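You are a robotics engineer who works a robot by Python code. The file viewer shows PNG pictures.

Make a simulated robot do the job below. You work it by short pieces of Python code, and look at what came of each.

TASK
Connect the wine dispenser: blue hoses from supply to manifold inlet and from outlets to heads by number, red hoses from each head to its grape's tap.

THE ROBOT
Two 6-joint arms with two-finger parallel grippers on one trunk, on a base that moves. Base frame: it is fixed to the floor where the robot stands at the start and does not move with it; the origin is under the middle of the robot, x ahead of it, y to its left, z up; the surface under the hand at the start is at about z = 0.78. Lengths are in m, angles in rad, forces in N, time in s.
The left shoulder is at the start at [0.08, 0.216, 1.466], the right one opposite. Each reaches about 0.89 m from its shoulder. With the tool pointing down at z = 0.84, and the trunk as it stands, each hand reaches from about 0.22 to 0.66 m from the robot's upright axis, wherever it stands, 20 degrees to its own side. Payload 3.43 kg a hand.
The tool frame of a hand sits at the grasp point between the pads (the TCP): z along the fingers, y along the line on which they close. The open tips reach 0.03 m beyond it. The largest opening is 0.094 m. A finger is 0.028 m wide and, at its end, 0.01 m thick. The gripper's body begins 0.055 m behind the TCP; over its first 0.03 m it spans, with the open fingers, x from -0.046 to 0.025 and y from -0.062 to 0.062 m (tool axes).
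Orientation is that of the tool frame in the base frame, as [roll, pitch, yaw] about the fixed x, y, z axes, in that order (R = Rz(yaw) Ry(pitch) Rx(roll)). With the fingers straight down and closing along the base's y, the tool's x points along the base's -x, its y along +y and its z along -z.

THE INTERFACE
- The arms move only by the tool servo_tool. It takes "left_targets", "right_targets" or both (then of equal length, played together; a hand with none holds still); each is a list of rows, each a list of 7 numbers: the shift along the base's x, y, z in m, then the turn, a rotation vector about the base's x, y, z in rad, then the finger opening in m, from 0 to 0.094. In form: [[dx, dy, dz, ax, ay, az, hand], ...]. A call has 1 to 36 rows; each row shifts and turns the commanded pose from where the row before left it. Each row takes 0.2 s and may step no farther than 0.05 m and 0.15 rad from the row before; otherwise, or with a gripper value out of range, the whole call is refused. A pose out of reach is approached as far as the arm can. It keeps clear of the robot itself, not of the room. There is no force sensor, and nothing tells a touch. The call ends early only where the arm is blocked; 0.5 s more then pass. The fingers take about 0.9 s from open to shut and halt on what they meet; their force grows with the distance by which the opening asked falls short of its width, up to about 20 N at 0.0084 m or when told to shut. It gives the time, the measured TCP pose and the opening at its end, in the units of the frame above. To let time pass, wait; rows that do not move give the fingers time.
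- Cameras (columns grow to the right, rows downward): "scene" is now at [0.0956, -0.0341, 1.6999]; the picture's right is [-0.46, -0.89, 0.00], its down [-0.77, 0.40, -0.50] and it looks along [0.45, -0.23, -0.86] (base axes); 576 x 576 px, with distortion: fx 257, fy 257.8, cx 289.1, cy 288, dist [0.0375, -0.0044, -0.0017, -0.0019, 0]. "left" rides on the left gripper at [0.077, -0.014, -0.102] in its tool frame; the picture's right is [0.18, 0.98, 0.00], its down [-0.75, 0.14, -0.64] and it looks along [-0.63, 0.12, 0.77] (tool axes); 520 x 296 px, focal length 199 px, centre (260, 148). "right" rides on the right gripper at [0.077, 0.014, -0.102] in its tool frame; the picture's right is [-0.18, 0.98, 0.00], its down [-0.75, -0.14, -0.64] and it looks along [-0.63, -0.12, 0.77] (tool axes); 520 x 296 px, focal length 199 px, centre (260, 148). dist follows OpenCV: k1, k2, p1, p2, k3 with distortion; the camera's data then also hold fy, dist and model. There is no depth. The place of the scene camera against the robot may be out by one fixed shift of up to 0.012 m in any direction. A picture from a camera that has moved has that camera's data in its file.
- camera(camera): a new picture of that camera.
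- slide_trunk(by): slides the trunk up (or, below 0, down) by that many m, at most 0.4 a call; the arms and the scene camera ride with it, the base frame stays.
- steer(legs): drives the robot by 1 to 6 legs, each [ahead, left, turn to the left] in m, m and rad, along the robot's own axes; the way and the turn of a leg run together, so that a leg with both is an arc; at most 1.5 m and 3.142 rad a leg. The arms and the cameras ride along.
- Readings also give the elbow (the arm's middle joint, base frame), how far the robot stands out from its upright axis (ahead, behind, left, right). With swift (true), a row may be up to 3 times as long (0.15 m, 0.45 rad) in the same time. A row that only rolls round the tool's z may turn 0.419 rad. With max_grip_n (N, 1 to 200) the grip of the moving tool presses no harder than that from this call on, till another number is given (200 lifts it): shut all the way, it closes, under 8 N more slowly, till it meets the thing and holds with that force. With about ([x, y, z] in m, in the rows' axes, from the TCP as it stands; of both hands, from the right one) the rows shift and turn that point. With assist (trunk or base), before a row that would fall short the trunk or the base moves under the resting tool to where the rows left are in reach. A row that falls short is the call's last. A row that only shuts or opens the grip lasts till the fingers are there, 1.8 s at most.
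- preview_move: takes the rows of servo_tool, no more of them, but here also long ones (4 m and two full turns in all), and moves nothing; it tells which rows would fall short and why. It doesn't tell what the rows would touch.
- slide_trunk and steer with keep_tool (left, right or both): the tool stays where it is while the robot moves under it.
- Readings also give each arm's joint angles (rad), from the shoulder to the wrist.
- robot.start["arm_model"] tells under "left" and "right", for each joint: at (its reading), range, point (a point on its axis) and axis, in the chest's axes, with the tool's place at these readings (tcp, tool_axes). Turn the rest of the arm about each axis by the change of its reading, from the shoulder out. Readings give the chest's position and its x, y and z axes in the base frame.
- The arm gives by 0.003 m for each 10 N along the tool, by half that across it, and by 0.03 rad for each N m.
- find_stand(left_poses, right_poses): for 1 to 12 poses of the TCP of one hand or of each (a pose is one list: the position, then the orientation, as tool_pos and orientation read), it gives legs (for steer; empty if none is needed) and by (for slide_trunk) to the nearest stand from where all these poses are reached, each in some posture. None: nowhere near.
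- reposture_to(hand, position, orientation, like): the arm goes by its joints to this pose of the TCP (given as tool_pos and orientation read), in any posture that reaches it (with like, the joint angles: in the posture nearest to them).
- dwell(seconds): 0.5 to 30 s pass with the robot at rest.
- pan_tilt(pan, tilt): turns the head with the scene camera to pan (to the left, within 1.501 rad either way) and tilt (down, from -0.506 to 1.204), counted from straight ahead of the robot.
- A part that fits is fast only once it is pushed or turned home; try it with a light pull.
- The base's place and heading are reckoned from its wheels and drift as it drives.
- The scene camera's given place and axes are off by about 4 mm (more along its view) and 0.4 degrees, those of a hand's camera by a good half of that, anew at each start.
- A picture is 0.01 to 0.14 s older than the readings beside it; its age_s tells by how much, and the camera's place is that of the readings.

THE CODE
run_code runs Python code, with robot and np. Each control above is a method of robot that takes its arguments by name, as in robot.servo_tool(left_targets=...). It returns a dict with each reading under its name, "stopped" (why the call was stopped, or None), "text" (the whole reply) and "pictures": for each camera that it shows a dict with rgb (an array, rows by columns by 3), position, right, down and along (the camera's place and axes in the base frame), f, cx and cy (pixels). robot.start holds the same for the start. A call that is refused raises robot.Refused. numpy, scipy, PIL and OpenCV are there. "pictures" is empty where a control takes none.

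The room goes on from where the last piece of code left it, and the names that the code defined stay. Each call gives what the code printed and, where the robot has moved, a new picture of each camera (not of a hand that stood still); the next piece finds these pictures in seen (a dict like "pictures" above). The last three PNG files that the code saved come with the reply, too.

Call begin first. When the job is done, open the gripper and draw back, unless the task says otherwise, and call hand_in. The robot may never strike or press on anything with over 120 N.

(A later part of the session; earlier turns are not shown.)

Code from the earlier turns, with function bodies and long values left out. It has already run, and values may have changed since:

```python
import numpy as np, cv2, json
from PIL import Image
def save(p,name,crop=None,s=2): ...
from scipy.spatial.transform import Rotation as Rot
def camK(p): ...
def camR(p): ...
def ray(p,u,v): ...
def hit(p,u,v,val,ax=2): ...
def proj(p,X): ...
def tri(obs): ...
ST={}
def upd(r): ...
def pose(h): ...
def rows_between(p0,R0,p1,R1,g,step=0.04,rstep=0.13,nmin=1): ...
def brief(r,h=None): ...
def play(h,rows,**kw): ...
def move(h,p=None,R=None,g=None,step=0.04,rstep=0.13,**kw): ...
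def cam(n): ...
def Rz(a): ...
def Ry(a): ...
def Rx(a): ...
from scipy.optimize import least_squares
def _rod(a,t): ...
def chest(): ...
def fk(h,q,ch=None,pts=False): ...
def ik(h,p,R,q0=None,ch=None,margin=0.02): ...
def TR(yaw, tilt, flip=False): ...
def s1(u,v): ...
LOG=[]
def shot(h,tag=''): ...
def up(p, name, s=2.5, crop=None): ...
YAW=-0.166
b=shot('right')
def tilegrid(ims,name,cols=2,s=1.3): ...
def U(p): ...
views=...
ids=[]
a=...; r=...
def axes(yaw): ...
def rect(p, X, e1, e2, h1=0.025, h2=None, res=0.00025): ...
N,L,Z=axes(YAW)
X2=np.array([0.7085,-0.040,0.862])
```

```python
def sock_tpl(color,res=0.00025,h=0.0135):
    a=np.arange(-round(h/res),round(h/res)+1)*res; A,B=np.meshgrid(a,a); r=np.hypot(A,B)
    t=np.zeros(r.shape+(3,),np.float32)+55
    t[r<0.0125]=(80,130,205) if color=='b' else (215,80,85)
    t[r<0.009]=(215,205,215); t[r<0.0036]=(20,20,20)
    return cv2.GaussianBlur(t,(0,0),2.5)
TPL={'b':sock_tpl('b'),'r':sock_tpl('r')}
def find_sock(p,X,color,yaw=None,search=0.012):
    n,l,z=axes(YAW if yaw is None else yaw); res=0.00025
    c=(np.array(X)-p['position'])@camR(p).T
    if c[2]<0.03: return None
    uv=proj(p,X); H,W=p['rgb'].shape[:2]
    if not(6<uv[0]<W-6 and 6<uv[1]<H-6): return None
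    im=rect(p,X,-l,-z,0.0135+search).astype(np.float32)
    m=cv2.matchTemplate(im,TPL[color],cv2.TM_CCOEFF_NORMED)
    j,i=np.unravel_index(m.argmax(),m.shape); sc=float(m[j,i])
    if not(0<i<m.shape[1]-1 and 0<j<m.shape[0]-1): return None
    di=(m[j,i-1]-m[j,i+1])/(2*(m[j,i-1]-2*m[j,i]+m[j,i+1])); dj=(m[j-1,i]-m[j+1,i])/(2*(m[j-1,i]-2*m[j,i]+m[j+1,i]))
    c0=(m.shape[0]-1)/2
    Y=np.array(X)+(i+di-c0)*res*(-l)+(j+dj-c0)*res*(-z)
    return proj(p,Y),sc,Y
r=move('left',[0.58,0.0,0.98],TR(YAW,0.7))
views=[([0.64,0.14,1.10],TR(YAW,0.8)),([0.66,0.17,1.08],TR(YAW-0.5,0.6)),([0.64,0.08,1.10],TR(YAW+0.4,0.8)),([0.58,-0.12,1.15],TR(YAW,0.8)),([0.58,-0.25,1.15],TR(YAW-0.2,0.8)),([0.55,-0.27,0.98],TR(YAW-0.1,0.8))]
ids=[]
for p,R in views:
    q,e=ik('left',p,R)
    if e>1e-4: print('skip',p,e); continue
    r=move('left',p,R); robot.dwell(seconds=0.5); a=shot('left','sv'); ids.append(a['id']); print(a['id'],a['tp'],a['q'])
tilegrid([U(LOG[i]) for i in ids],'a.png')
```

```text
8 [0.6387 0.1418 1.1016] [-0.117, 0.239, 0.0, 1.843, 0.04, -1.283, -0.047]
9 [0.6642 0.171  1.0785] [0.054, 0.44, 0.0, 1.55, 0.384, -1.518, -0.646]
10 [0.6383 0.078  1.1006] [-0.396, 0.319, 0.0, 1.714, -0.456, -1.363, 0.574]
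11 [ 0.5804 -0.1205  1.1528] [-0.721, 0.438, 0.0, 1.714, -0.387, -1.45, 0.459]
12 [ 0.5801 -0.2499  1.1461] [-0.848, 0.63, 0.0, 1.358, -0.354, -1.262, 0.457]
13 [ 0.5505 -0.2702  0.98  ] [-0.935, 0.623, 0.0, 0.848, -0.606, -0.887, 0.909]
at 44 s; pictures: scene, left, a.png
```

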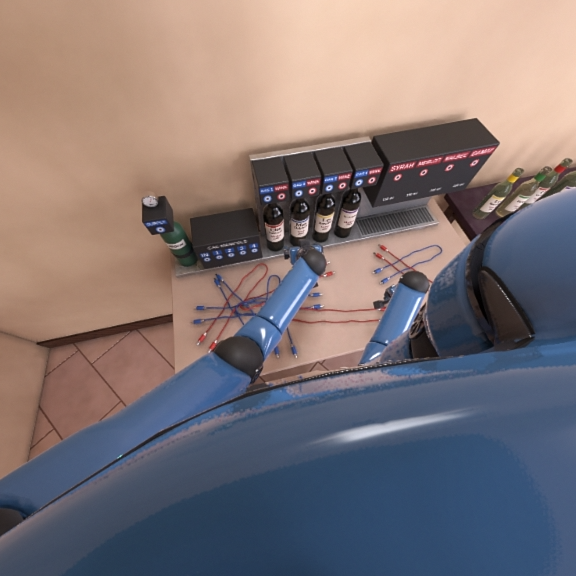

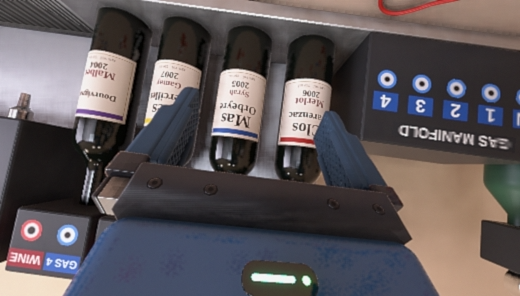

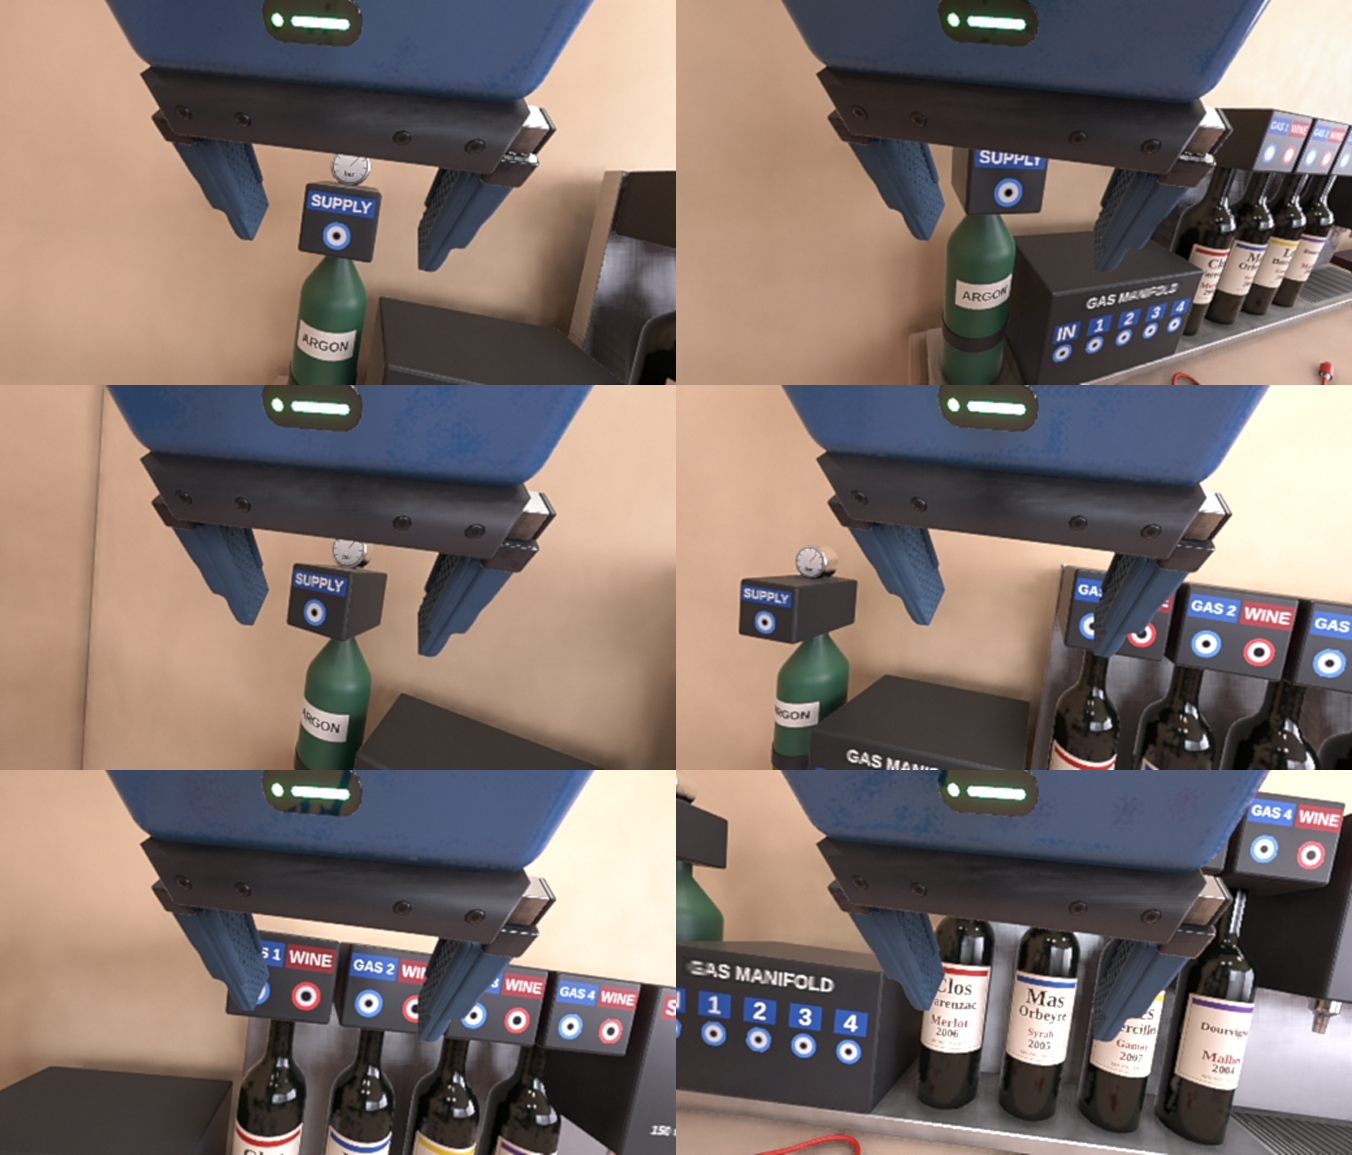

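```python
def survey(h,views,tag):
    ids=[]
    for p,R in views:
        q,e=ik(h,p,R)
        if e>1e-4: print('skip',p,e); continue
        r=move(h,p,R); robot.dwell(seconds=0.5); a=shot(h,tag); ids.append(a['id']); print(a['id'],a['tp'],a['q'])
    return ids
i1=survey('left',[([0.59,-0.30,1.17],TR(YAW-0.2,0.9)@Rz(0.3)),([0.62,-0.17,1.13],TR(YAW-0.7,0.7)),([0.61,-0.2,1.17],TR(YAW+0.2,0.9)@Rz(-0.4))],'hd')
r=move('left',[0.48,0.15,1.08],TR(YAW,0.6))
r=move('right',[0.33,-0.55,1.05],TR(-0.6,0.6))
i2=survey('right',[([0.50,-0.75,1.15],TR(YAW,0.85)),([0.50,-0.86,1.15],TR(YAW-0.2,0.85)),([0.55,-0.64,1.14],TR(YAW-0.6,0.75)),([0.53,-0.70,1.14],TR(YAW+0.5,0.75)),([0.57,-0.45,1.16],TR(YAW,0.85)),([0.60,-0.32,1.17],TR(YAW+0.3,0.85)@Rz(0.4)),([0.60,-0.36,1.15],TR(YAW-0.5,0.8)@Rz(-0.3))],'tp')
tilegrid([U(LOG[i]) for i in i1+i2[:3]],'a.png');tilegrid([U(LOG[i]) for i in i2[3:]],'b.png')
```

```text
14 [ 0.5934 -0.2997  1.1739] [-0.899, 0.752, 0.0, 1.176, -0.449, -1.15, 0.253]
15 [ 0.6201 -0.1678  1.1245] [-0.56, 0.581, 0.0, 1.417, 0.199, -1.318, -0.288]
16 [ 0.6059 -0.2027  1.1726] [-0.859, 0.668, 0.0, 1.323, -0.667, -1.374, 1.211]
17 [ 0.4978 -0.7496  1.1505] [1.091, 0.705, 0.0, 1.21, 0.665, -1.37, -0.873]
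18 [ 0.5009 -0.8606  1.1469] [1.133, 1.058, 0.0, 0.51, 0.672, -0.998, -0.977]
19 [ 0.5474 -0.6375  1.1403] [0.723, 0.478, 0.0, 1.63, -0.035, -1.368, 0.044]
20 [ 0.5349 -0.7002  1.1401] [1.026, 0.874, 0.0, 0.902, 0.735, -1.58, -1.279]
21 [ 0.5684 -0.4529  1.1584] [0.56, 0.253, 0.0, 1.995, 0.295, -1.443, -0.302]
22 [ 0.5999 -0.3161  1.172 ] [0.321, 0.253, 0.0, 2.053, 0.34, -1.518, 0.066]
23 [ 0.6003 -0.3627  1.151 ] [0.138, 0.278, 0.0, 1.955, -0.374, -1.51, 0.105]
at 71 s; pictures: scene, right, left, a.png, b.png
```

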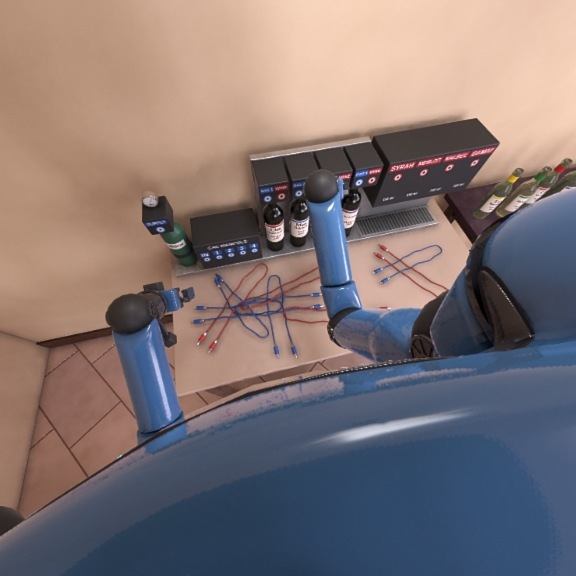

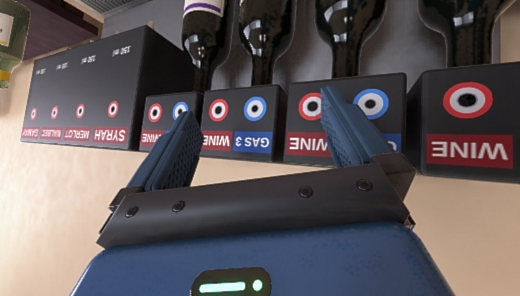

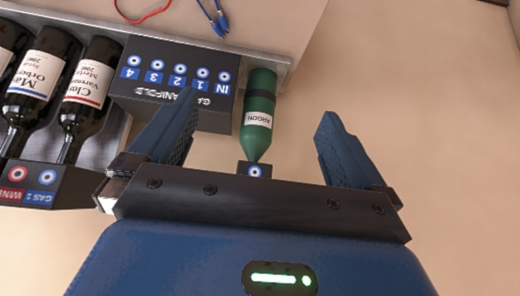

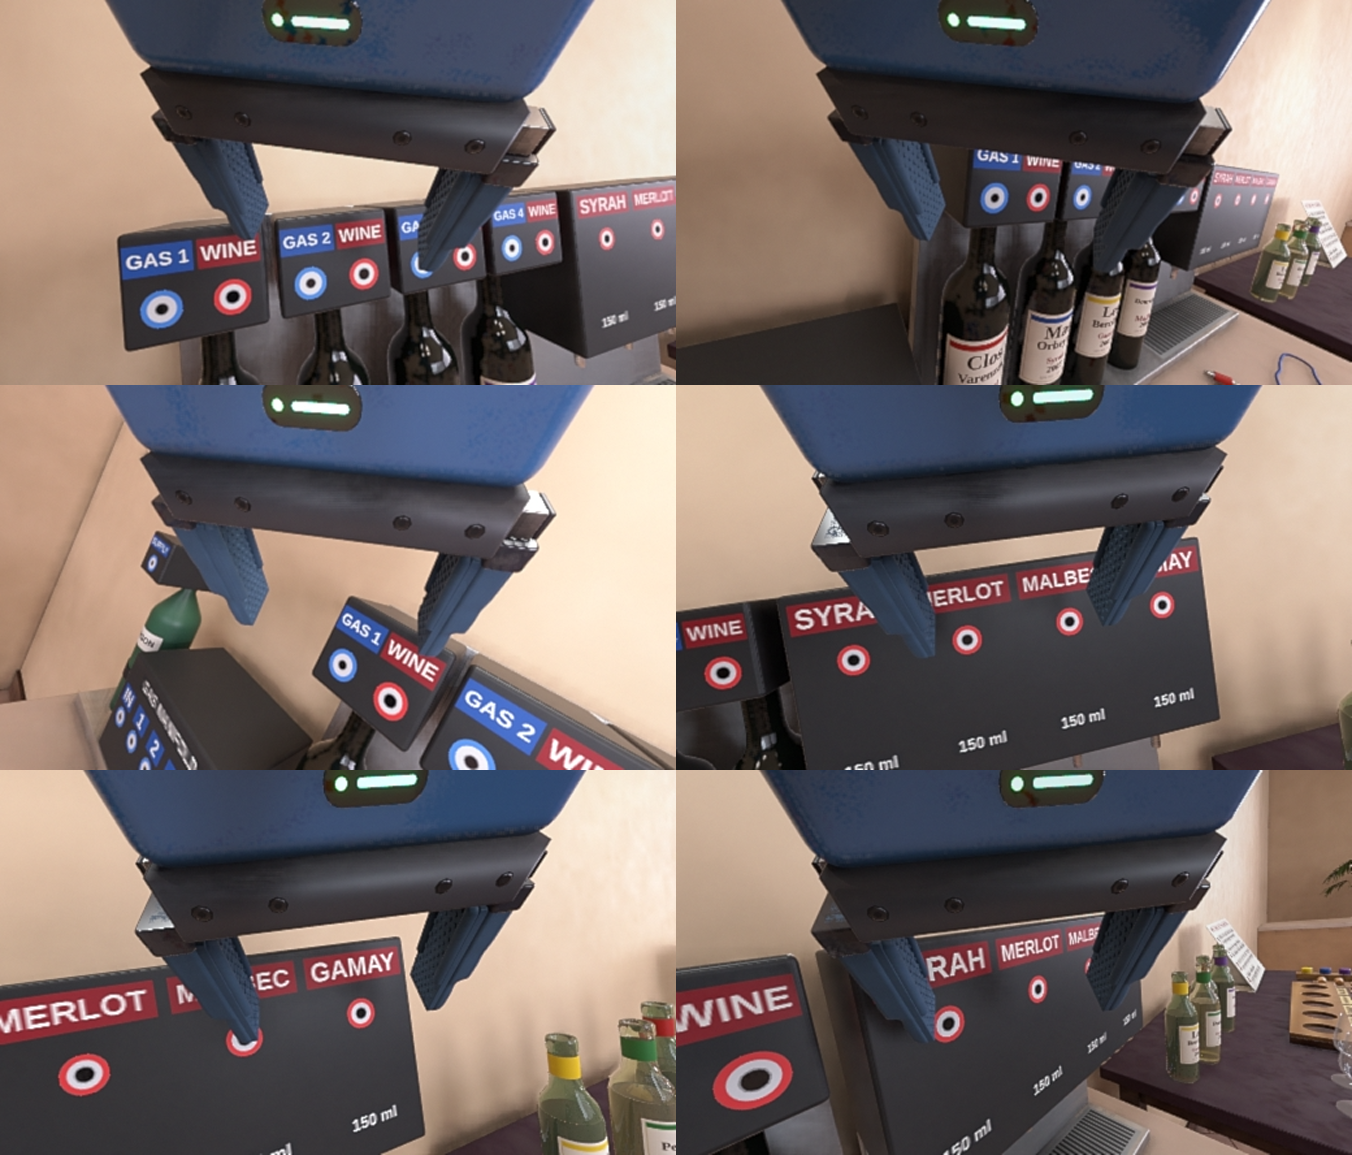

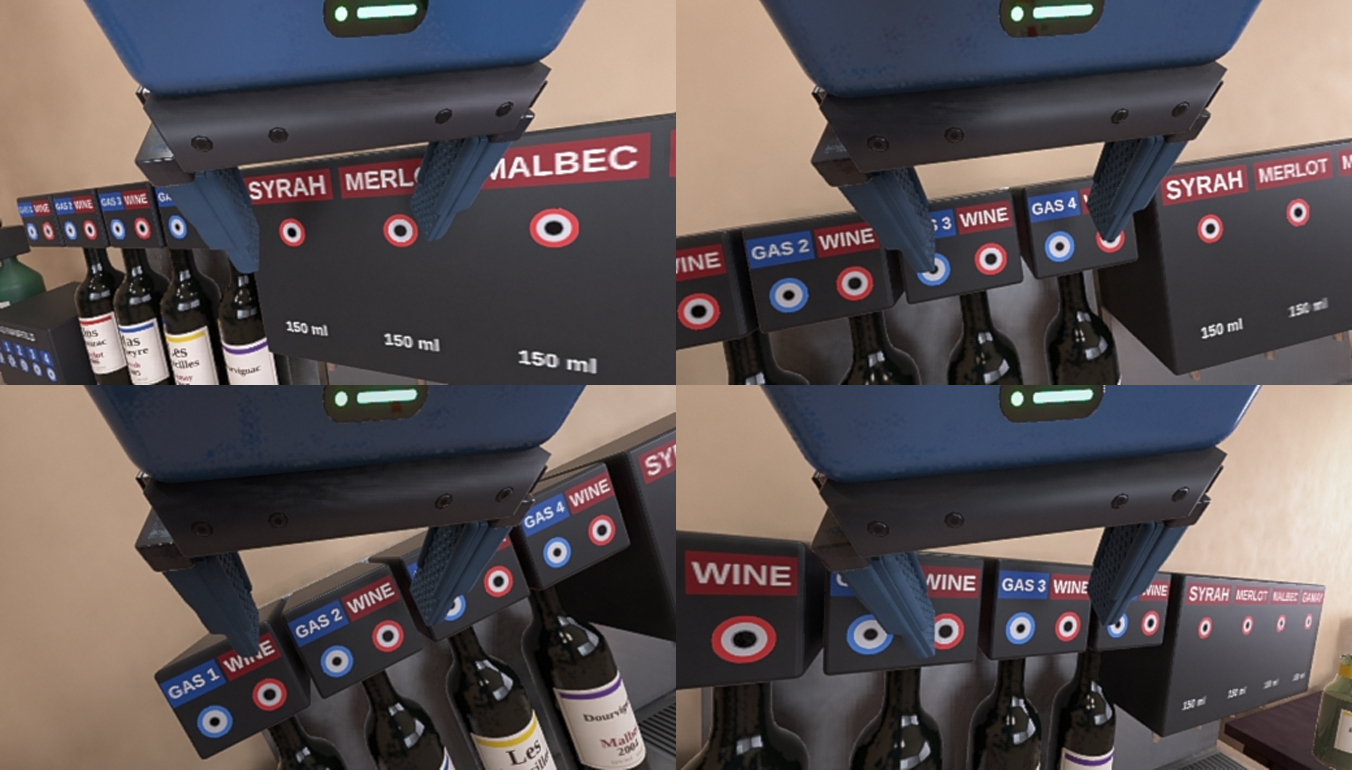

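```python
def t13(i,X,Y): return (LOG[i],519-((X+.5)/1.3-.5),295-((Y+.5)/1.3-.5))
picks=dict(G1=[(14,161,309),(22,214,336)],W1=[(14,232,297),(22,269,309),(21,22,311)],G2=[(14,310,283),(22,337,276),(21,112,295)],W2=[(14,363,273),(22,387,251),(21,178,283)],
G3=[(21,257,269),(23,344,243)],W3=[(14,464,256),(22,497,196),(21,315,259)],G4=[(14,512,248),(22,556,167),(21,383,246)],W4=[(14,545,242),(22,601,145),(17,46,288)],
SY=[(21,534,228),(17,177,275),(20,291,232)],ME=[(17,291,254),(18,84,304),(20,400,230)],MA=[(17,393,237),(20,553,227),(18,244,271)],GA=[(17,486,220),(18,360,243)],SUP=[(8,336,236),(9,333,192),(10,315,227)])
SK={k:tri([t13(*a) for a in v])[0] for k,v in picks.items()}
for i,k in enumerate(['IN','M1','M2','M3','M4']): SK[k]=np.array([0.7085,-0.0435,0.864])+L*0.046*(2-i)
COL={k:('r' if k[0]=='W' or k in('SY','ME','MA','GA') else 'b') for k in SK}
def sock_tpl(color,res=0.00025,h=0.0135):
    a=np.arange(-round(h/res),round(h/res)+1)*res; A,B=np.meshgrid(a,a); r=np.hypot(A,B)
    t=np.zeros(r.shape+(3,),np.float32)+55
    t[r<0.0125]=(80,130,205) if color=='b' else (205,70,80)
    t[r<0.009]=(215,205,215); t[r<(0.0036 if color=='b' else 0.0046)]=(20,20,20)
    return cv2.GaussianBlur(t,(0,0),2.5)
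TPL={'b':sock_tpl('b'),'r':sock_tpl('r')}
OBS=[]
for p in LOG:
    if p['hand'] is None: continue
    for k,X in SK.items():
        if np.linalg.norm(X-p['position'])>0.36: continue
        f=find_sock(p,X,COL[k])
        if f and f[1]>0.93: OBS.append((p['id'],k,f[0],f[1]))
print(len(OBS))
for k in SK:
    o=[(LOG[i],*uv) for i,kk,uv,s in OBS if kk==k]
    if len(o)>1:
        X,e=tri(o); print(k,SK[k],X,len(o),np.abs(e).max()); SK[k]=X
    else: print(k,SK[k],len(o))
for h in ['left','right']:
    for p in [x for x in LOG if x['hand']==h][:4]:
        print(h,p['tR'].T@(p['position']-p['tp']),Rot.from_matrix(p['tR'].T@camR(p).T).as_rotvec())
```

```text
83
G1 [ 0.6784 -0.2093  1.1137] [ 0.6834 -0.2073  1.1119] 4 2.19
W1 [ 0.6749 -0.2513  1.1124] [ 0.677  -0.2507  1.1119] 7 3.85
G2 [ 0.6669 -0.3062  1.112 ] [ 0.6692 -0.3058  1.1115] 6 1.98
W2 [ 0.6613 -0.3492  1.1119] [ 0.6636 -0.3496  1.1111] 4 2.07
G3 [ 0.6485 -0.4056  1.1133] [ 0.666  -0.4186  1.108 ] 2 0.33
W3 [ 0.6484 -0.4498  1.1107] [ 0.6457 -0.449   1.1118] 4 2.9
G4 [ 0.6389 -0.5053  1.111 ] [ 0.6387 -0.5041  1.1113] 6 2.7
W4 [ 0.6305 -0.5463  1.1112] [ 0.6298 -0.5484  1.1112] 5 3.98
SY [ 0.6148 -0.6399  1.1042] [ 0.6131 -0.641   1.1039] 4 3.14
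ME [ 0.5977 -0.7311  1.1048] [ 0.5979 -0.7311  1.1043] 5 3.42
MA [ 0.5873 -0.8222  1.1027] [ 0.6005 -0.8293  1.0997] 2 1.35
GA [ 0.5701 -0.9129  1.1036] [ 0.5717 -0.9145  1.1034] 2 0.16
SUP [0.7369 0.1322 1.0591] [0.7366 0.1328 1.0592] 3 1.28
IN [0.7237 0.0472 0.864 ] [0.7239 0.0452 0.8633] 6 1.32
M1 [0.7161 0.0019 0.864 ] [0.7149 0.0002 0.8636] 7 1.66
M2 [ 0.7085 -0.0435  0.864 ] [ 0.7078 -0.0444  0.8635] 7 1.67
M3 [ 0.7009 -0.0889  0.864 ] [ 0.7021 -0.0901  0.8628] 5 1.85
M4 [ 0.6933 -0.1342  0.864 ] [ 0.698  -0.1361  0.862 ] 4 1.18
left [ 0.0771 -0.0132 -0.1016] [-0.5792 -0.4801  1.3265]
left [ 0.077  -0.0149 -0.0993] [-0.5798 -0.4826  1.3269]
left [ 0.0768 -0.0148 -0.1025] [-0.5815 -0.4797  1.3246]
left [ 0.0757 -0.0143 -0.101 ] [-0.5803 -0.4813  1.3267]
right [ 0.0765  0.0134 -0.1025] [-0.5049 -0.6125  1.6756]
right [ 0.0778  0.014  -0.1013] [-0.506  -0.6081  1.6761]
right [ 0.0779  0.0144 -0.1025] [-0.503  -0.6092  1.6782]
right [ 0.0775  0.0123 -0.1028] [-0.5042 -0.6092  1.6759]
at 71 s; pictures: none, as the robot has not moved
```

```python
MNT={}
for h,sg in [('left',-1),('right',1)]:
    ps=[x for x in LOG if x['hand']==h]
    t=np.mean([p['tR'].T@(p['position']-p['tp']) for p in ps],0)
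    Rm=Rot.from_matrix([p['tR'].T@camR(p).T for p in ps]).mean().as_matrix()
    MNT[h]=(t,Rm); print(h,t,Rm.T)
KEYS=list(SK)
def cpose(p,src):
    if src=='cam': return np.array(p['position']),camR(p).T
    t,Rm=MNT[p['hand']]
    if src=='tool': tp,tR=p['tp'],p['tR']
    else: tp,tR=fk(p['hand'],p['q'],p['chest'])
    return tp+tR@t,tR@Rm
def BA(src,obs,usef=False):
    CP={i:cpose(LOG[i],src) for i in set(o[0] for o in obs)}
    def res(x):
        out=[]
        for i,k,uv,s in obs:
            p=LOG[i]; j=0 if p['hand']=='left' else 7
            c,R=CP[i]; c=c+R@x[j:j+3]; R=R@Rot.from_rotvec(x[j+3:j+6]).as_matrix()
            kk=14+3*KEYS.index(k); y=R.T@(x[kk:kk+3]-c); f=p['f']*(1+x[j+6])
            out+= [f*y[0]/y[2]+p['cx']-uv[0], f*y[1]/y[2]+p['cy']-uv[1]]
        pr=np.r_[x[0:3]/0.003,x[3:6]/0.006,x[6]/(0.01 if usef else 1e-5),x[7:10]/0.003,x[10:13]/0.006,x[13]/(0.01 if usef else 1e-5)]*0.3
        return np.r_[out,pr]
    s=least_squares(res,np.r_[np.zeros(14),np.concatenate([SK[k] for k in KEYS])],loss='soft_l1',f_scale=0.5,x_scale=0.001)
    r=s.fun[:-14]; print(src,'rms',np.sqrt(np.mean(r**2)),'med',np.median(np.abs(r)),s.x[:7],s.x[7:14])
    return s
for src in ['cam','tool','fk']:
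    s=BA(src,OBS); s=BA(src,OBS,True)
```

```text
left [ 0.0769 -0.0146 -0.1014] [[ 0.1838  0.983   0.    ]
 [-0.7538  0.141  -0.6419]
 [-0.6309  0.118   0.7668]]
right [ 0.077   0.0137 -0.1021] [[-0.184   0.9829 -0.0005]
 [-0.754  -0.1414 -0.6415]
 [-0.6306 -0.1177  0.7671]]
cam rms 0.42816177375999687 med 0.21785097324107738 [ 0.0017  0.0022 -0.0057  0.0016 -0.0034 -0.002  -0.    ] [ 0.0065  0.002  -0.0026  0.0031 -0.0108 -0.0029  0.    ]
cam rms 0.42635808118463503 med 0.22137782159332176 [ 0.0016  0.0018 -0.0039  0.0001 -0.0026 -0.0021 -0.009 ] [ 0.0064  0.0019 -0.0025  0.0027 -0.0108 -0.0029 -0.0005]
tool rms 0.487986004409669 med 0.27879228069002693 [ 0.0015  0.0009 -0.0059 -0.0036 -0.0009  0.0003 -0.    ] [ 0.0042  0.0014 -0.0025  0.0034 -0.0032 -0.0022 -0.    ]
tool rms 0.48692511460931226 med 0.2874472794281644 [ 0.0015  0.0007 -0.0046 -0.0045 -0.0005  0.0002 -0.0063] [ 0.0041  0.0013 -0.0024  0.0031 -0.0032 -0.0022 -0.0005]
fk rms 0.48090921126761715 med 0.27700122165751395 [-0.0005  0.0018 -0.0074 -0.0048  0.002   0.0013  0.    ] [ 0.0025  0.0017 -0.0036  0.0059 -0.0036 -0.0017 -0.    ]
fk rms 0.47419063687100216 med 0.2717559578459543 [-0.0004  0.0022 -0.0093 -0.0034  0.0006  0.0012  0.0086] [ 0.0025  0.0017 -0.0023  0.0048 -0.0032 -0.0017 -0.0078]
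at 71 s; pictures: none, as the robot has not moved
```

```python
hs=[p for p in LOG if p['hand']]
print('chest',np.std([p['chest'][0] for p in hs],0),np.mean([p['chest'][0] for p in hs],0))
print(np.array([p['chest'][0] for p in hs])[:8]); print([p['base'] for p in hs][:8])
for h in ['left','right']:
    ps=[p for p in hs if p['hand']==h]
    t,Rm=MNT[h]
    A=np.array([p['tp'] for p in ps]); 
    B=np.array([p['position']-camR(p).T@Rm.T@t for p in ps]); C=np.array([fk(h,p['q'],p['chest'])[0] for p in ps])
    print(h,'tool-cam',np.std(A-B,0),'tool-fk',np.std(A-C,0),np.mean(A-C,0),'cam-fk',np.std(B-C,0))
    rA=[p['tR'] for p in ps]; rB=[camR(p).T@Rm.T for p in ps]; rC=[fk(h,p['q'],p['chest'])[1] for p in ps]
    d=lambda a,b:np.std([Rot.from_matrix(x@y.T).as_rotvec() for x,y in zip(a,b)],0)
    print(d(rA,rB),d(rA,rC),d(rB,rC))
```

```text
chest [0.0007 0.0006 0.0005] [0.0004 0.0002 1.4655]
[[-0.0006 -0.0003  1.4662]
 [ 0.0019 -0.001   1.466 ]
 [-0.0008  0.0011  1.4658]
 [ 0.0017  0.0006  1.4653]
 [ 0.0012  0.0002  1.4653]
 [ 0.001   0.0006  1.4651]
 [ 0.0015  0.0005  1.4652]
 [ 0.001   0.0003  1.4652]]
[[0.0016, 0.0018, -0.002], [0.0016, 0.0018, -0.002], [0.0016, 0.0018, -0.002], [0.0016, 0.0018, -0.002], [0.0016, 0.0018, -0.002], [0.0016, 0.0018, -0.002], [0.0016, 0.0018, -0.002], [0.0016, 0.0018, -0.002]]
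left tool-cam [0.0009 0.0006 0.0008] tool-fk [0.0009 0.0006 0.0009] [ 0.0002 -0.0002 -0.0003] cam-fk [0.0012 0.0007 0.001 ]
[0.0015 0.0012 0.0028] [0.0012 0.0015 0.0016] [0.0013 0.0015 0.0021]
right tool-cam [0.0008 0.0009 0.0006] tool-fk [0.0004 0.0006 0.0006] [ 0.0002 -0.0007 -0.0009] cam-fk [0.0009 0.0005 0.0008]
[0.0012 0.0018 0.0016] [0.0012 0.0016 0.0018] [0.0017 0.0016 0.0014]
at 71 s; pictures: none, as the robot has not moved
```

```python
MNT['left']=(np.array([0.077,-0.0142,-0.1018]),MNT['left'][1]); MNT['right']=(np.array([0.077,0.0142,-0.1018]),MNT['right'][1])
CH0=(np.array([0.0004,0.0002,1.4655]),Rot.from_matrix([p['chest'][1] for p in hs]).mean().as_matrix())
FKO={}
for h in ['left','right']:
    ps=[p for p in hs if p['hand']==h]; t,Rm=MNT[h]
    d=[];dr=[]
    for p in ps:
        fp,fR=fk(h,p['q'],CH0); cR=camR(p).T@Rm.T; cp=p['position']-cR@t
        d.append((p['tp']+cp)/2-fp); dr.append(Rot.from_matrix(fR.T@Rot.from_matrix([cR,p['tR']]).mean().as_matrix()).as_rotvec())
    FKO[h]=(np.mean(d,0),np.mean(dr,0)); print(h,FKO[h],np.std(d,0),np.std(dr,0))
def fuse(p,ch=None):
    h=p['hand']; t,Rm=MNT[h]
    fp,fR=fk(h,p['q'],ch or p.get('ch',CH0)); fp=fp+FKO[h][0]; fR=fR@Rot.from_rotvec(FKO[h][1]).as_matrix()
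    cR=camR(p).T@Rm.T
    R=Rot.from_matrix([cR,p['tR'],fR]).mean().as_matrix()
    cp=p['position']-R@t
    return (p['tp']+cp+fp)/3,R
_cp=cpose
def cpose(p,src):
    if src!='fuse': return _cp(p,src)
    tp,tR=fuse(p); t,Rm=MNT[p['hand']]; return tp+tR@t,tR@Rm
s=BA('fuse',OBS)
X=s.x[14:].reshape(-1,3)
for k,x in zip(KEYS,X): print(k,x,x@N,x@L)
r=s.fun[:-14].reshape(-1,2)
print([(o[0],o[1],np.round(e,1)) for o,e in zip(OBS,r) if np.abs(e).max()>0.7])
```

```text
left (array([ 0.0003, -0.0005, -0.0006]), array([ 0.    , -0.0003, -0.0001])) [0.0005 0.0005 0.0009] [0.0009 0.0014 0.0013]
right (array([ 0.0002, -0.0007, -0.0004]), array([ 0.0005, -0.0003, -0.    ])) [0.0006 0.0004 0.0006] [0.0014 0.0012 0.0012]
fuse rms 0.29450104220247675 med 0.17480740631685165 [ 0.0009  0.0018 -0.006  -0.0009 -0.0022 -0.     -0.    ] [ 0.0042  0.0019 -0.0031  0.004  -0.0055 -0.0014 -0.    ]
G1 [ 0.6818 -0.2047  1.1131] 0.7061982066676523 -0.08920262249570529
W1 [ 0.6748 -0.2485  1.1132] 0.706539923008695 -0.1335845378397726
G2 [ 0.666  -0.3038  1.1132] 0.7070066852095511 -0.18958686220512866
W2 [ 0.6595 -0.3473  1.1132] 0.7078251954405826 -0.23350853637167154
G3 [ 0.654  -0.4063  1.1122] 0.7121399230896506 -0.2926965292841678
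W3 [ 0.6424 -0.4462  1.1135] 0.7072970770530835 -0.3339459427529559
G4 [ 0.6338 -0.5019  1.1132] 0.7079769732058498 -0.39028247028665003
W4 [ 0.6264 -0.5451  1.1132] 0.7078160908947244 -0.43407289568668206
SY [ 0.6117 -0.6371  1.1054] 0.7085430339531533 -0.5272246974428415
ME [ 0.5968 -0.7277  1.1059] 0.7088191258806098 -0.619125388119364
MA [ 0.5818 -0.8182  1.1062] 0.7090361729915678 -0.7107846025944322
GA [ 0.5657 -0.9076  1.1066] 0.7078564915151484 -0.8016057091058832
SUP [0.7349 0.134  1.0615] 0.7026436731762253 0.2535611308922195
IN [0.7215 0.0472 0.8653] 0.7037357937141467 0.1657495705418528
M1 [0.7142 0.0016 0.8651] 0.7041438404187274 0.11956200963414285
M2 [ 0.7068 -0.0441  0.8651] 0.7043856919181363 0.07332368902911295
M3 [ 0.6992 -0.0896  0.865 ] 0.7044042479821041 0.02719734506173684
M4 [ 0.6919 -0.1351  0.8654] 0.7046622717257236 -0.0189113646145101
[(8, 'SUP', array([0. , 0.7])), (14, 'W2', array([ 0.7, -0. ])), (16, 'W1', array([-0.4,  0.8])), (17, 'W4', array([ 0.3, -0.8])), (19, 'SY', array([0.1, 1. ])), (19, 'ME', array([0.1, 1.2]))]
at 71 s; pictures: none, as the robot has not moved
```

```python
def model(th):
    # th: n0, yaw, l_man, d_man, z_man, l_head, d_head, d_pair, z_head, l_tap, d_tap, z_tap, l_sup, z_sup
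    n,l,z=axes(th[1]); D={}
    for i,k in enumerate(['IN','M1','M2','M3','M4']): D[k]=(th[2]-i*th[3],th[4])
    for i in range(4): D['G%d'%(i+1)]=(th[5]-i*th[6],th[8]); D['W%d'%(i+1)]=(th[5]-i*th[6]-th[7],th[8])
    for i,k in enumerate(['SY','ME','MA','GA']): D[k]=(th[9]-i*th[10],th[11])
    D['SUP']=(th[12],th[13])
    return {k:n*th[0]+l*a+z*b for k,(a,b) in D.items()}
def BA2(obs,x0=None):
    CP={i:cpose(LOG[i],'fuse') for i in set(o[0] for o in obs)}; ids=sorted(CP)
    def res(x):
        out=[]; S=model(x[12:26]); C={}
        for n,i in enumerate(ids):
            j=0 if LOG[i]['hand']=='left' else 6; c,R=CP[i]; e=x[26+6*n:32+6*n]
            C[i]=(c+R@x[j:j+3]+e[:3],R@Rot.from_rotvec(x[j+3:j+6]+e[3:]).as_matrix())
        for i,k,uv,s in obs:
            p=LOG[i]; c,R=C[i]; y=R.T@(S[k]-c); f=p['f']
            out+= [(f*y[0]/y[2]+p['cx']-uv[0])/0.15, (f*y[1]/y[2]+p['cy']-uv[1])/0.15]
        e=x[26:].reshape(-1,6)/np.array([0.0004]*3+[0.0008]*3)
        return np.r_[out,x[0:3]/[.002,.002,.004],x[3:6]/0.004,x[6:9]/[.002,.002,.004],x[9:12]/0.004,e.ravel()]
    th=[0.705,-0.16,0.1615,0.046,0.865,-0.0935,0.1,0.044,1.113,-0.531,0.092,1.106,0.249,1.061]
    s=least_squares(res,np.r_[np.zeros(12),th,np.zeros(6*len(ids))],loss='soft_l1',f_scale=2,x_scale=0.001)
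    r=s.fun[:2*len(obs)]*0.15; print('rms',np.sqrt(np.mean(r**2)),s.x[:6],s.x[6:12],s.x[12:26])
    print('sd',np.sqrt(np.diag(np.linalg.inv(s.jac.T@s.jac)))[:26])
    return s
s=BA2(OBS); CAL={'left':s.x[:6],'right':s.x[6:12]}; TH=s.x[12:26].copy(); SK=model(TH); YAW=TH[1]; N,L,Z=axes(YAW)
def mount(h):
    t,Rm=MNT[h]; x=CAL[h]; return t+Rm@x[:3],Rm@Rot.from_rotvec(x[3:]).as_matrix()
def calib(p):
    # picture with the fused, calibrated camera pose
    tp,tR=fuse(p); t,Rm=mount(p['hand']); R=tR@Rm
    q=dict(p); q.update(position=tp+tR@t,right=R[:,0],down=R[:,1],along=R[:,2],ftp=tp,ftR=tR); return q
print(mount('left'),mount('right'))
```

```text
rms 0.03783857896577266 [ 0.0009  0.0015 -0.0057 -0.0012 -0.0029 -0.0012] [ 0.0037  0.0007 -0.003   0.0001 -0.0028  0.    ] [ 0.705  -0.1588  0.1603  0.0461  0.8651 -0.0948  0.1     0.044   1.1132 -0.532   0.092   1.1052  0.2484  1.0611]
sd [0.0004 0.0007 0.0004 0.0015 0.0011 0.0005 0.0004 0.0007 0.0004 0.0012 0.0008 0.0005 0.0003 0.0007 0.0007 0.0001 0.0007 0.0006 0.0001 0.0001 0.0006 0.0006
 0.0001 0.0006 0.0007 0.0007]
(array([ 0.0796, -0.0137, -0.1072]), array([[ 0.1829, -0.7528, -0.6323],
       [ 0.9831,  0.142 ,  0.1153],
       [ 0.003 , -0.6428,  0.7661]])) (array([ 0.0776,  0.0181, -0.1046]), array([[-0.1858, -0.754 , -0.63  ],
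       [ 0.9826, -0.1415, -0.1204],
       [ 0.0016, -0.6414,  0.7672]]))
at 71 s; pictures: none, as the robot has not moved
```

```python
r=move('right',[0.45,-0.48,1.05],TR(-0.6,0.5))
i2=survey('right',[([0.40,-0.50,0.92],TR(-0.6,0.1)),([0.27,-0.53,0.85],TR(-1.97,0.3)),([0.33,-0.47,0.85],TR(-0.4,0.1)),([0.31,-0.44,0.86],TR(0.9,0.1))],'plug')
i1=survey('left',[([0.56,0.03,0.95],TR(-0.2,0.0)),([0.55,-0.06,0.90],TR(-0.2,0.0)),([0.53,-0.15,0.90],TR(-0.2,0.0)),([0.62,-0.05,0.90],TR(-0.2,0.1))],'pile')
tilegrid([U(LOG[i]) for i in i2],'a.png');tilegrid([U(LOG[i]) for i in i1],'b.png')
```

```text
24 [ 0.4012 -0.5011  0.9208] [0.735, 0.147, 0.0, 1.58, 0.01, -1.627, -0.136]
25 [ 0.2663 -0.5292  0.8489] [0.89, -0.056, 0.0, 1.567, -0.262, -1.372, 1.114]
26 [ 0.3317 -0.4696  0.8501] [0.813, -0.04, 0.0, 1.581, 0.042, -1.449, -0.414]
27 [ 0.3085 -0.4382  0.8608] [0.84, -0.091, 0.0, 1.665, 0.103, -1.585, -1.744]
28 [0.5596 0.033  0.9521] [-0.363, 0.463, 0.0, 1.222, -0.002, -1.686, 0.162]
29 [ 0.5481 -0.061   0.8986] [-0.534, 0.6, 0.0, 0.824, -0.002, -1.424, 0.333]
30 [ 0.5313 -0.1496  0.8987] [-0.679, 0.855, 0.0, 0.337, -0.002, -1.194, 0.489]
skip [0.62, -0.05, 0.9] 0.00010558973256370175
at 90 s; pictures: scene, right, left, a.png, b.png
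```

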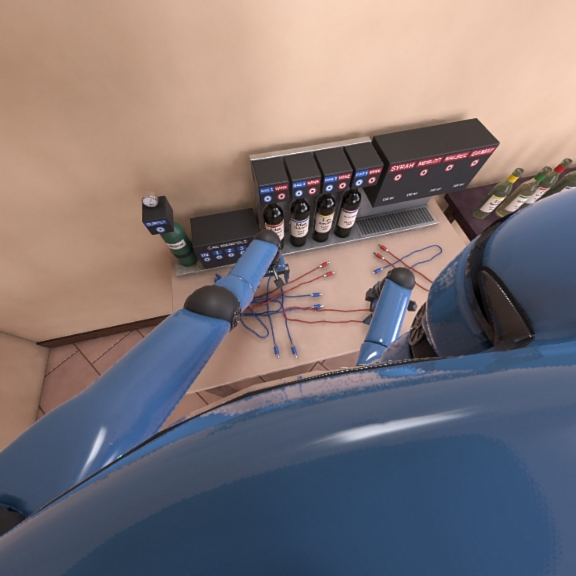

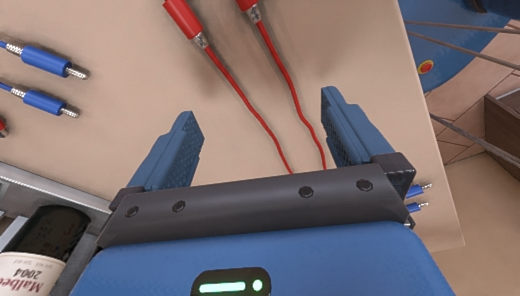

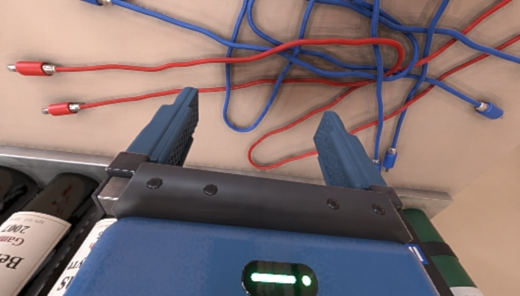

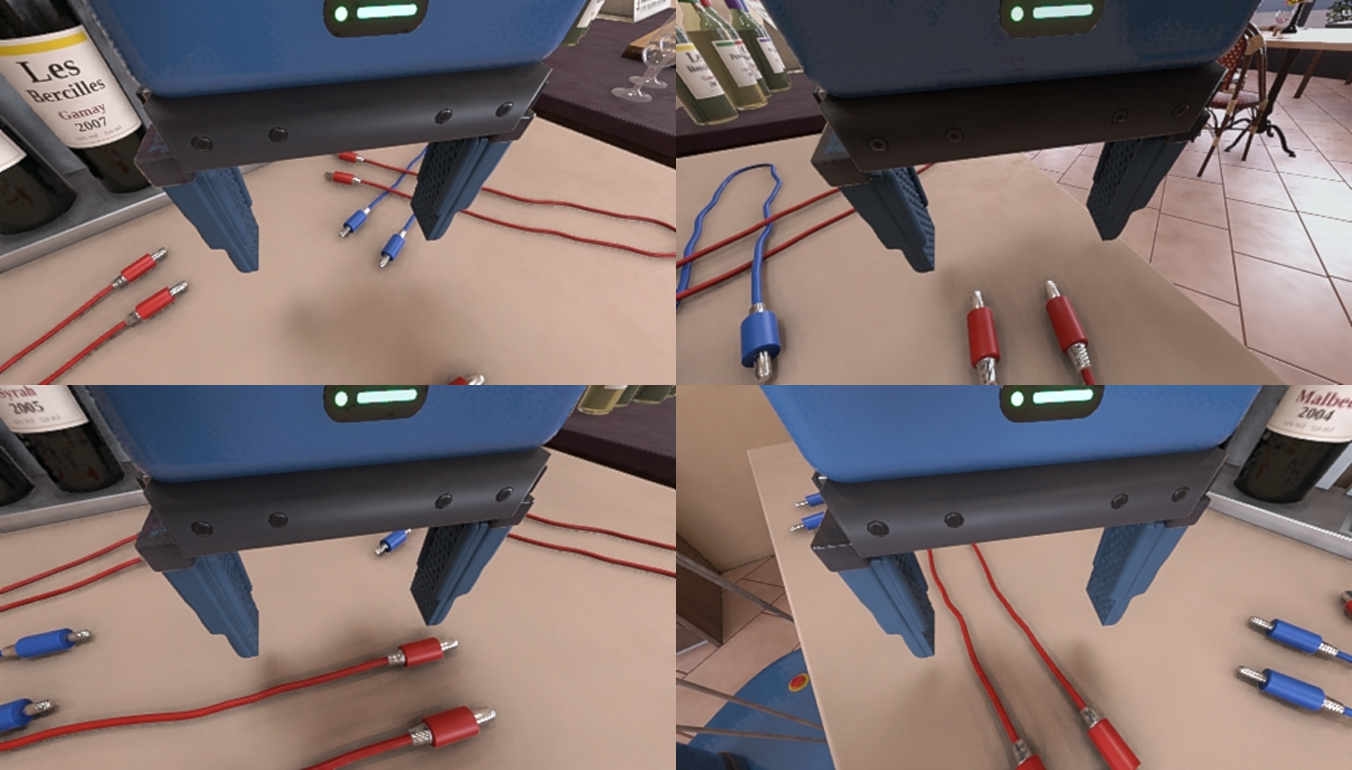

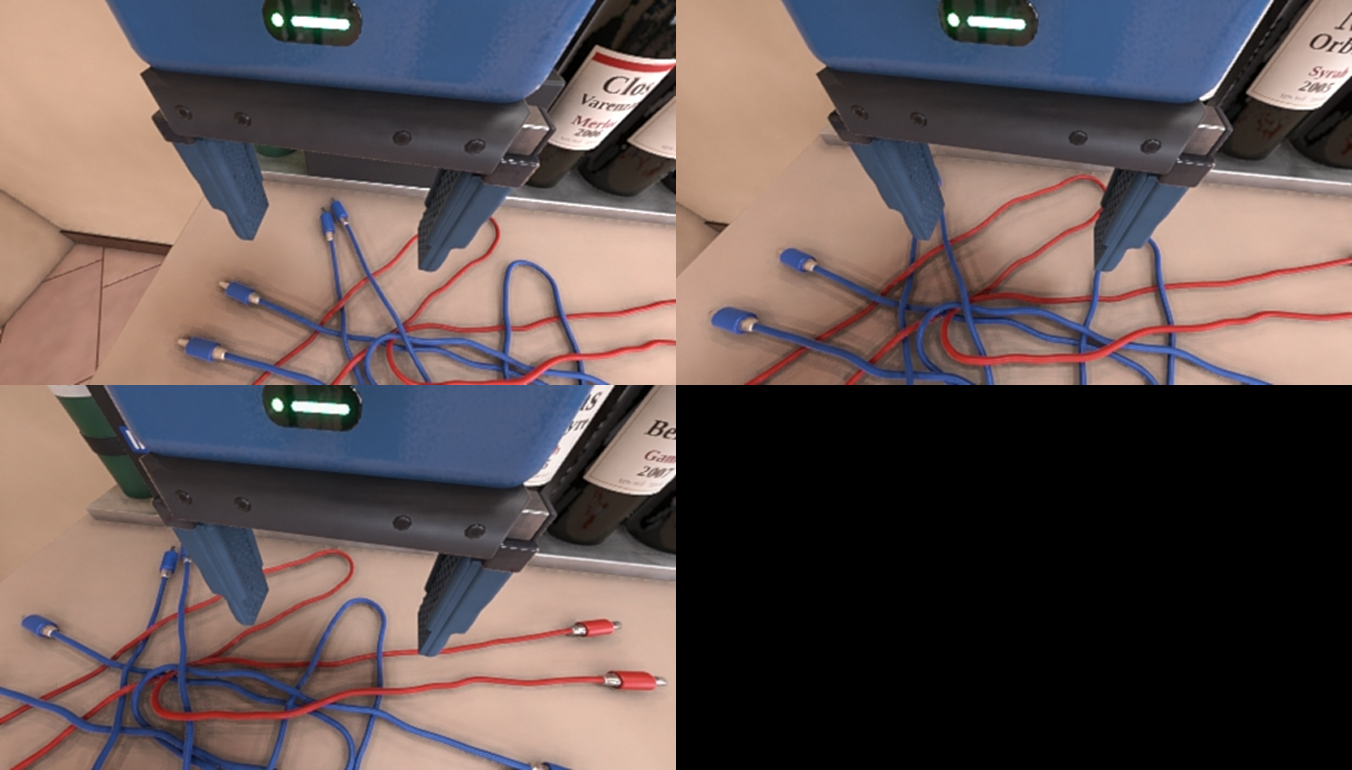

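```python
C={i:calib(LOG[i]) for i in [1,24,25,26,27,28,29,30]}
def c13(i,X,Y): return (C[i],519-((X+.5)/1.3-.5),295-((Y+.5)/1.3-.5))
print(tri([c13(25,983-676,332),c13(26,421,651-385),c13(27,1114-676,747-385)]))
print(tri([c13(25,1067-676,323),c13(26,452,726-385)]))
save(U(LOG[26]),'a.png',(270,170,410,296),8)
save(U(LOG[27]),'b.png',(410,165,520,265),8)
```

```text
(array([ 0.3028, -0.5132,  0.7895]), [array([-0.78, -0.96]), array([-0.26,  0.71]), array([-0.25, -0.32])])
(array([ 0.2615, -0.4941,  0.7859]), [array([0.22, 0.48]), array([ 0.39, -0.24])])
at 90 s; pictures: a.png, b.png
```

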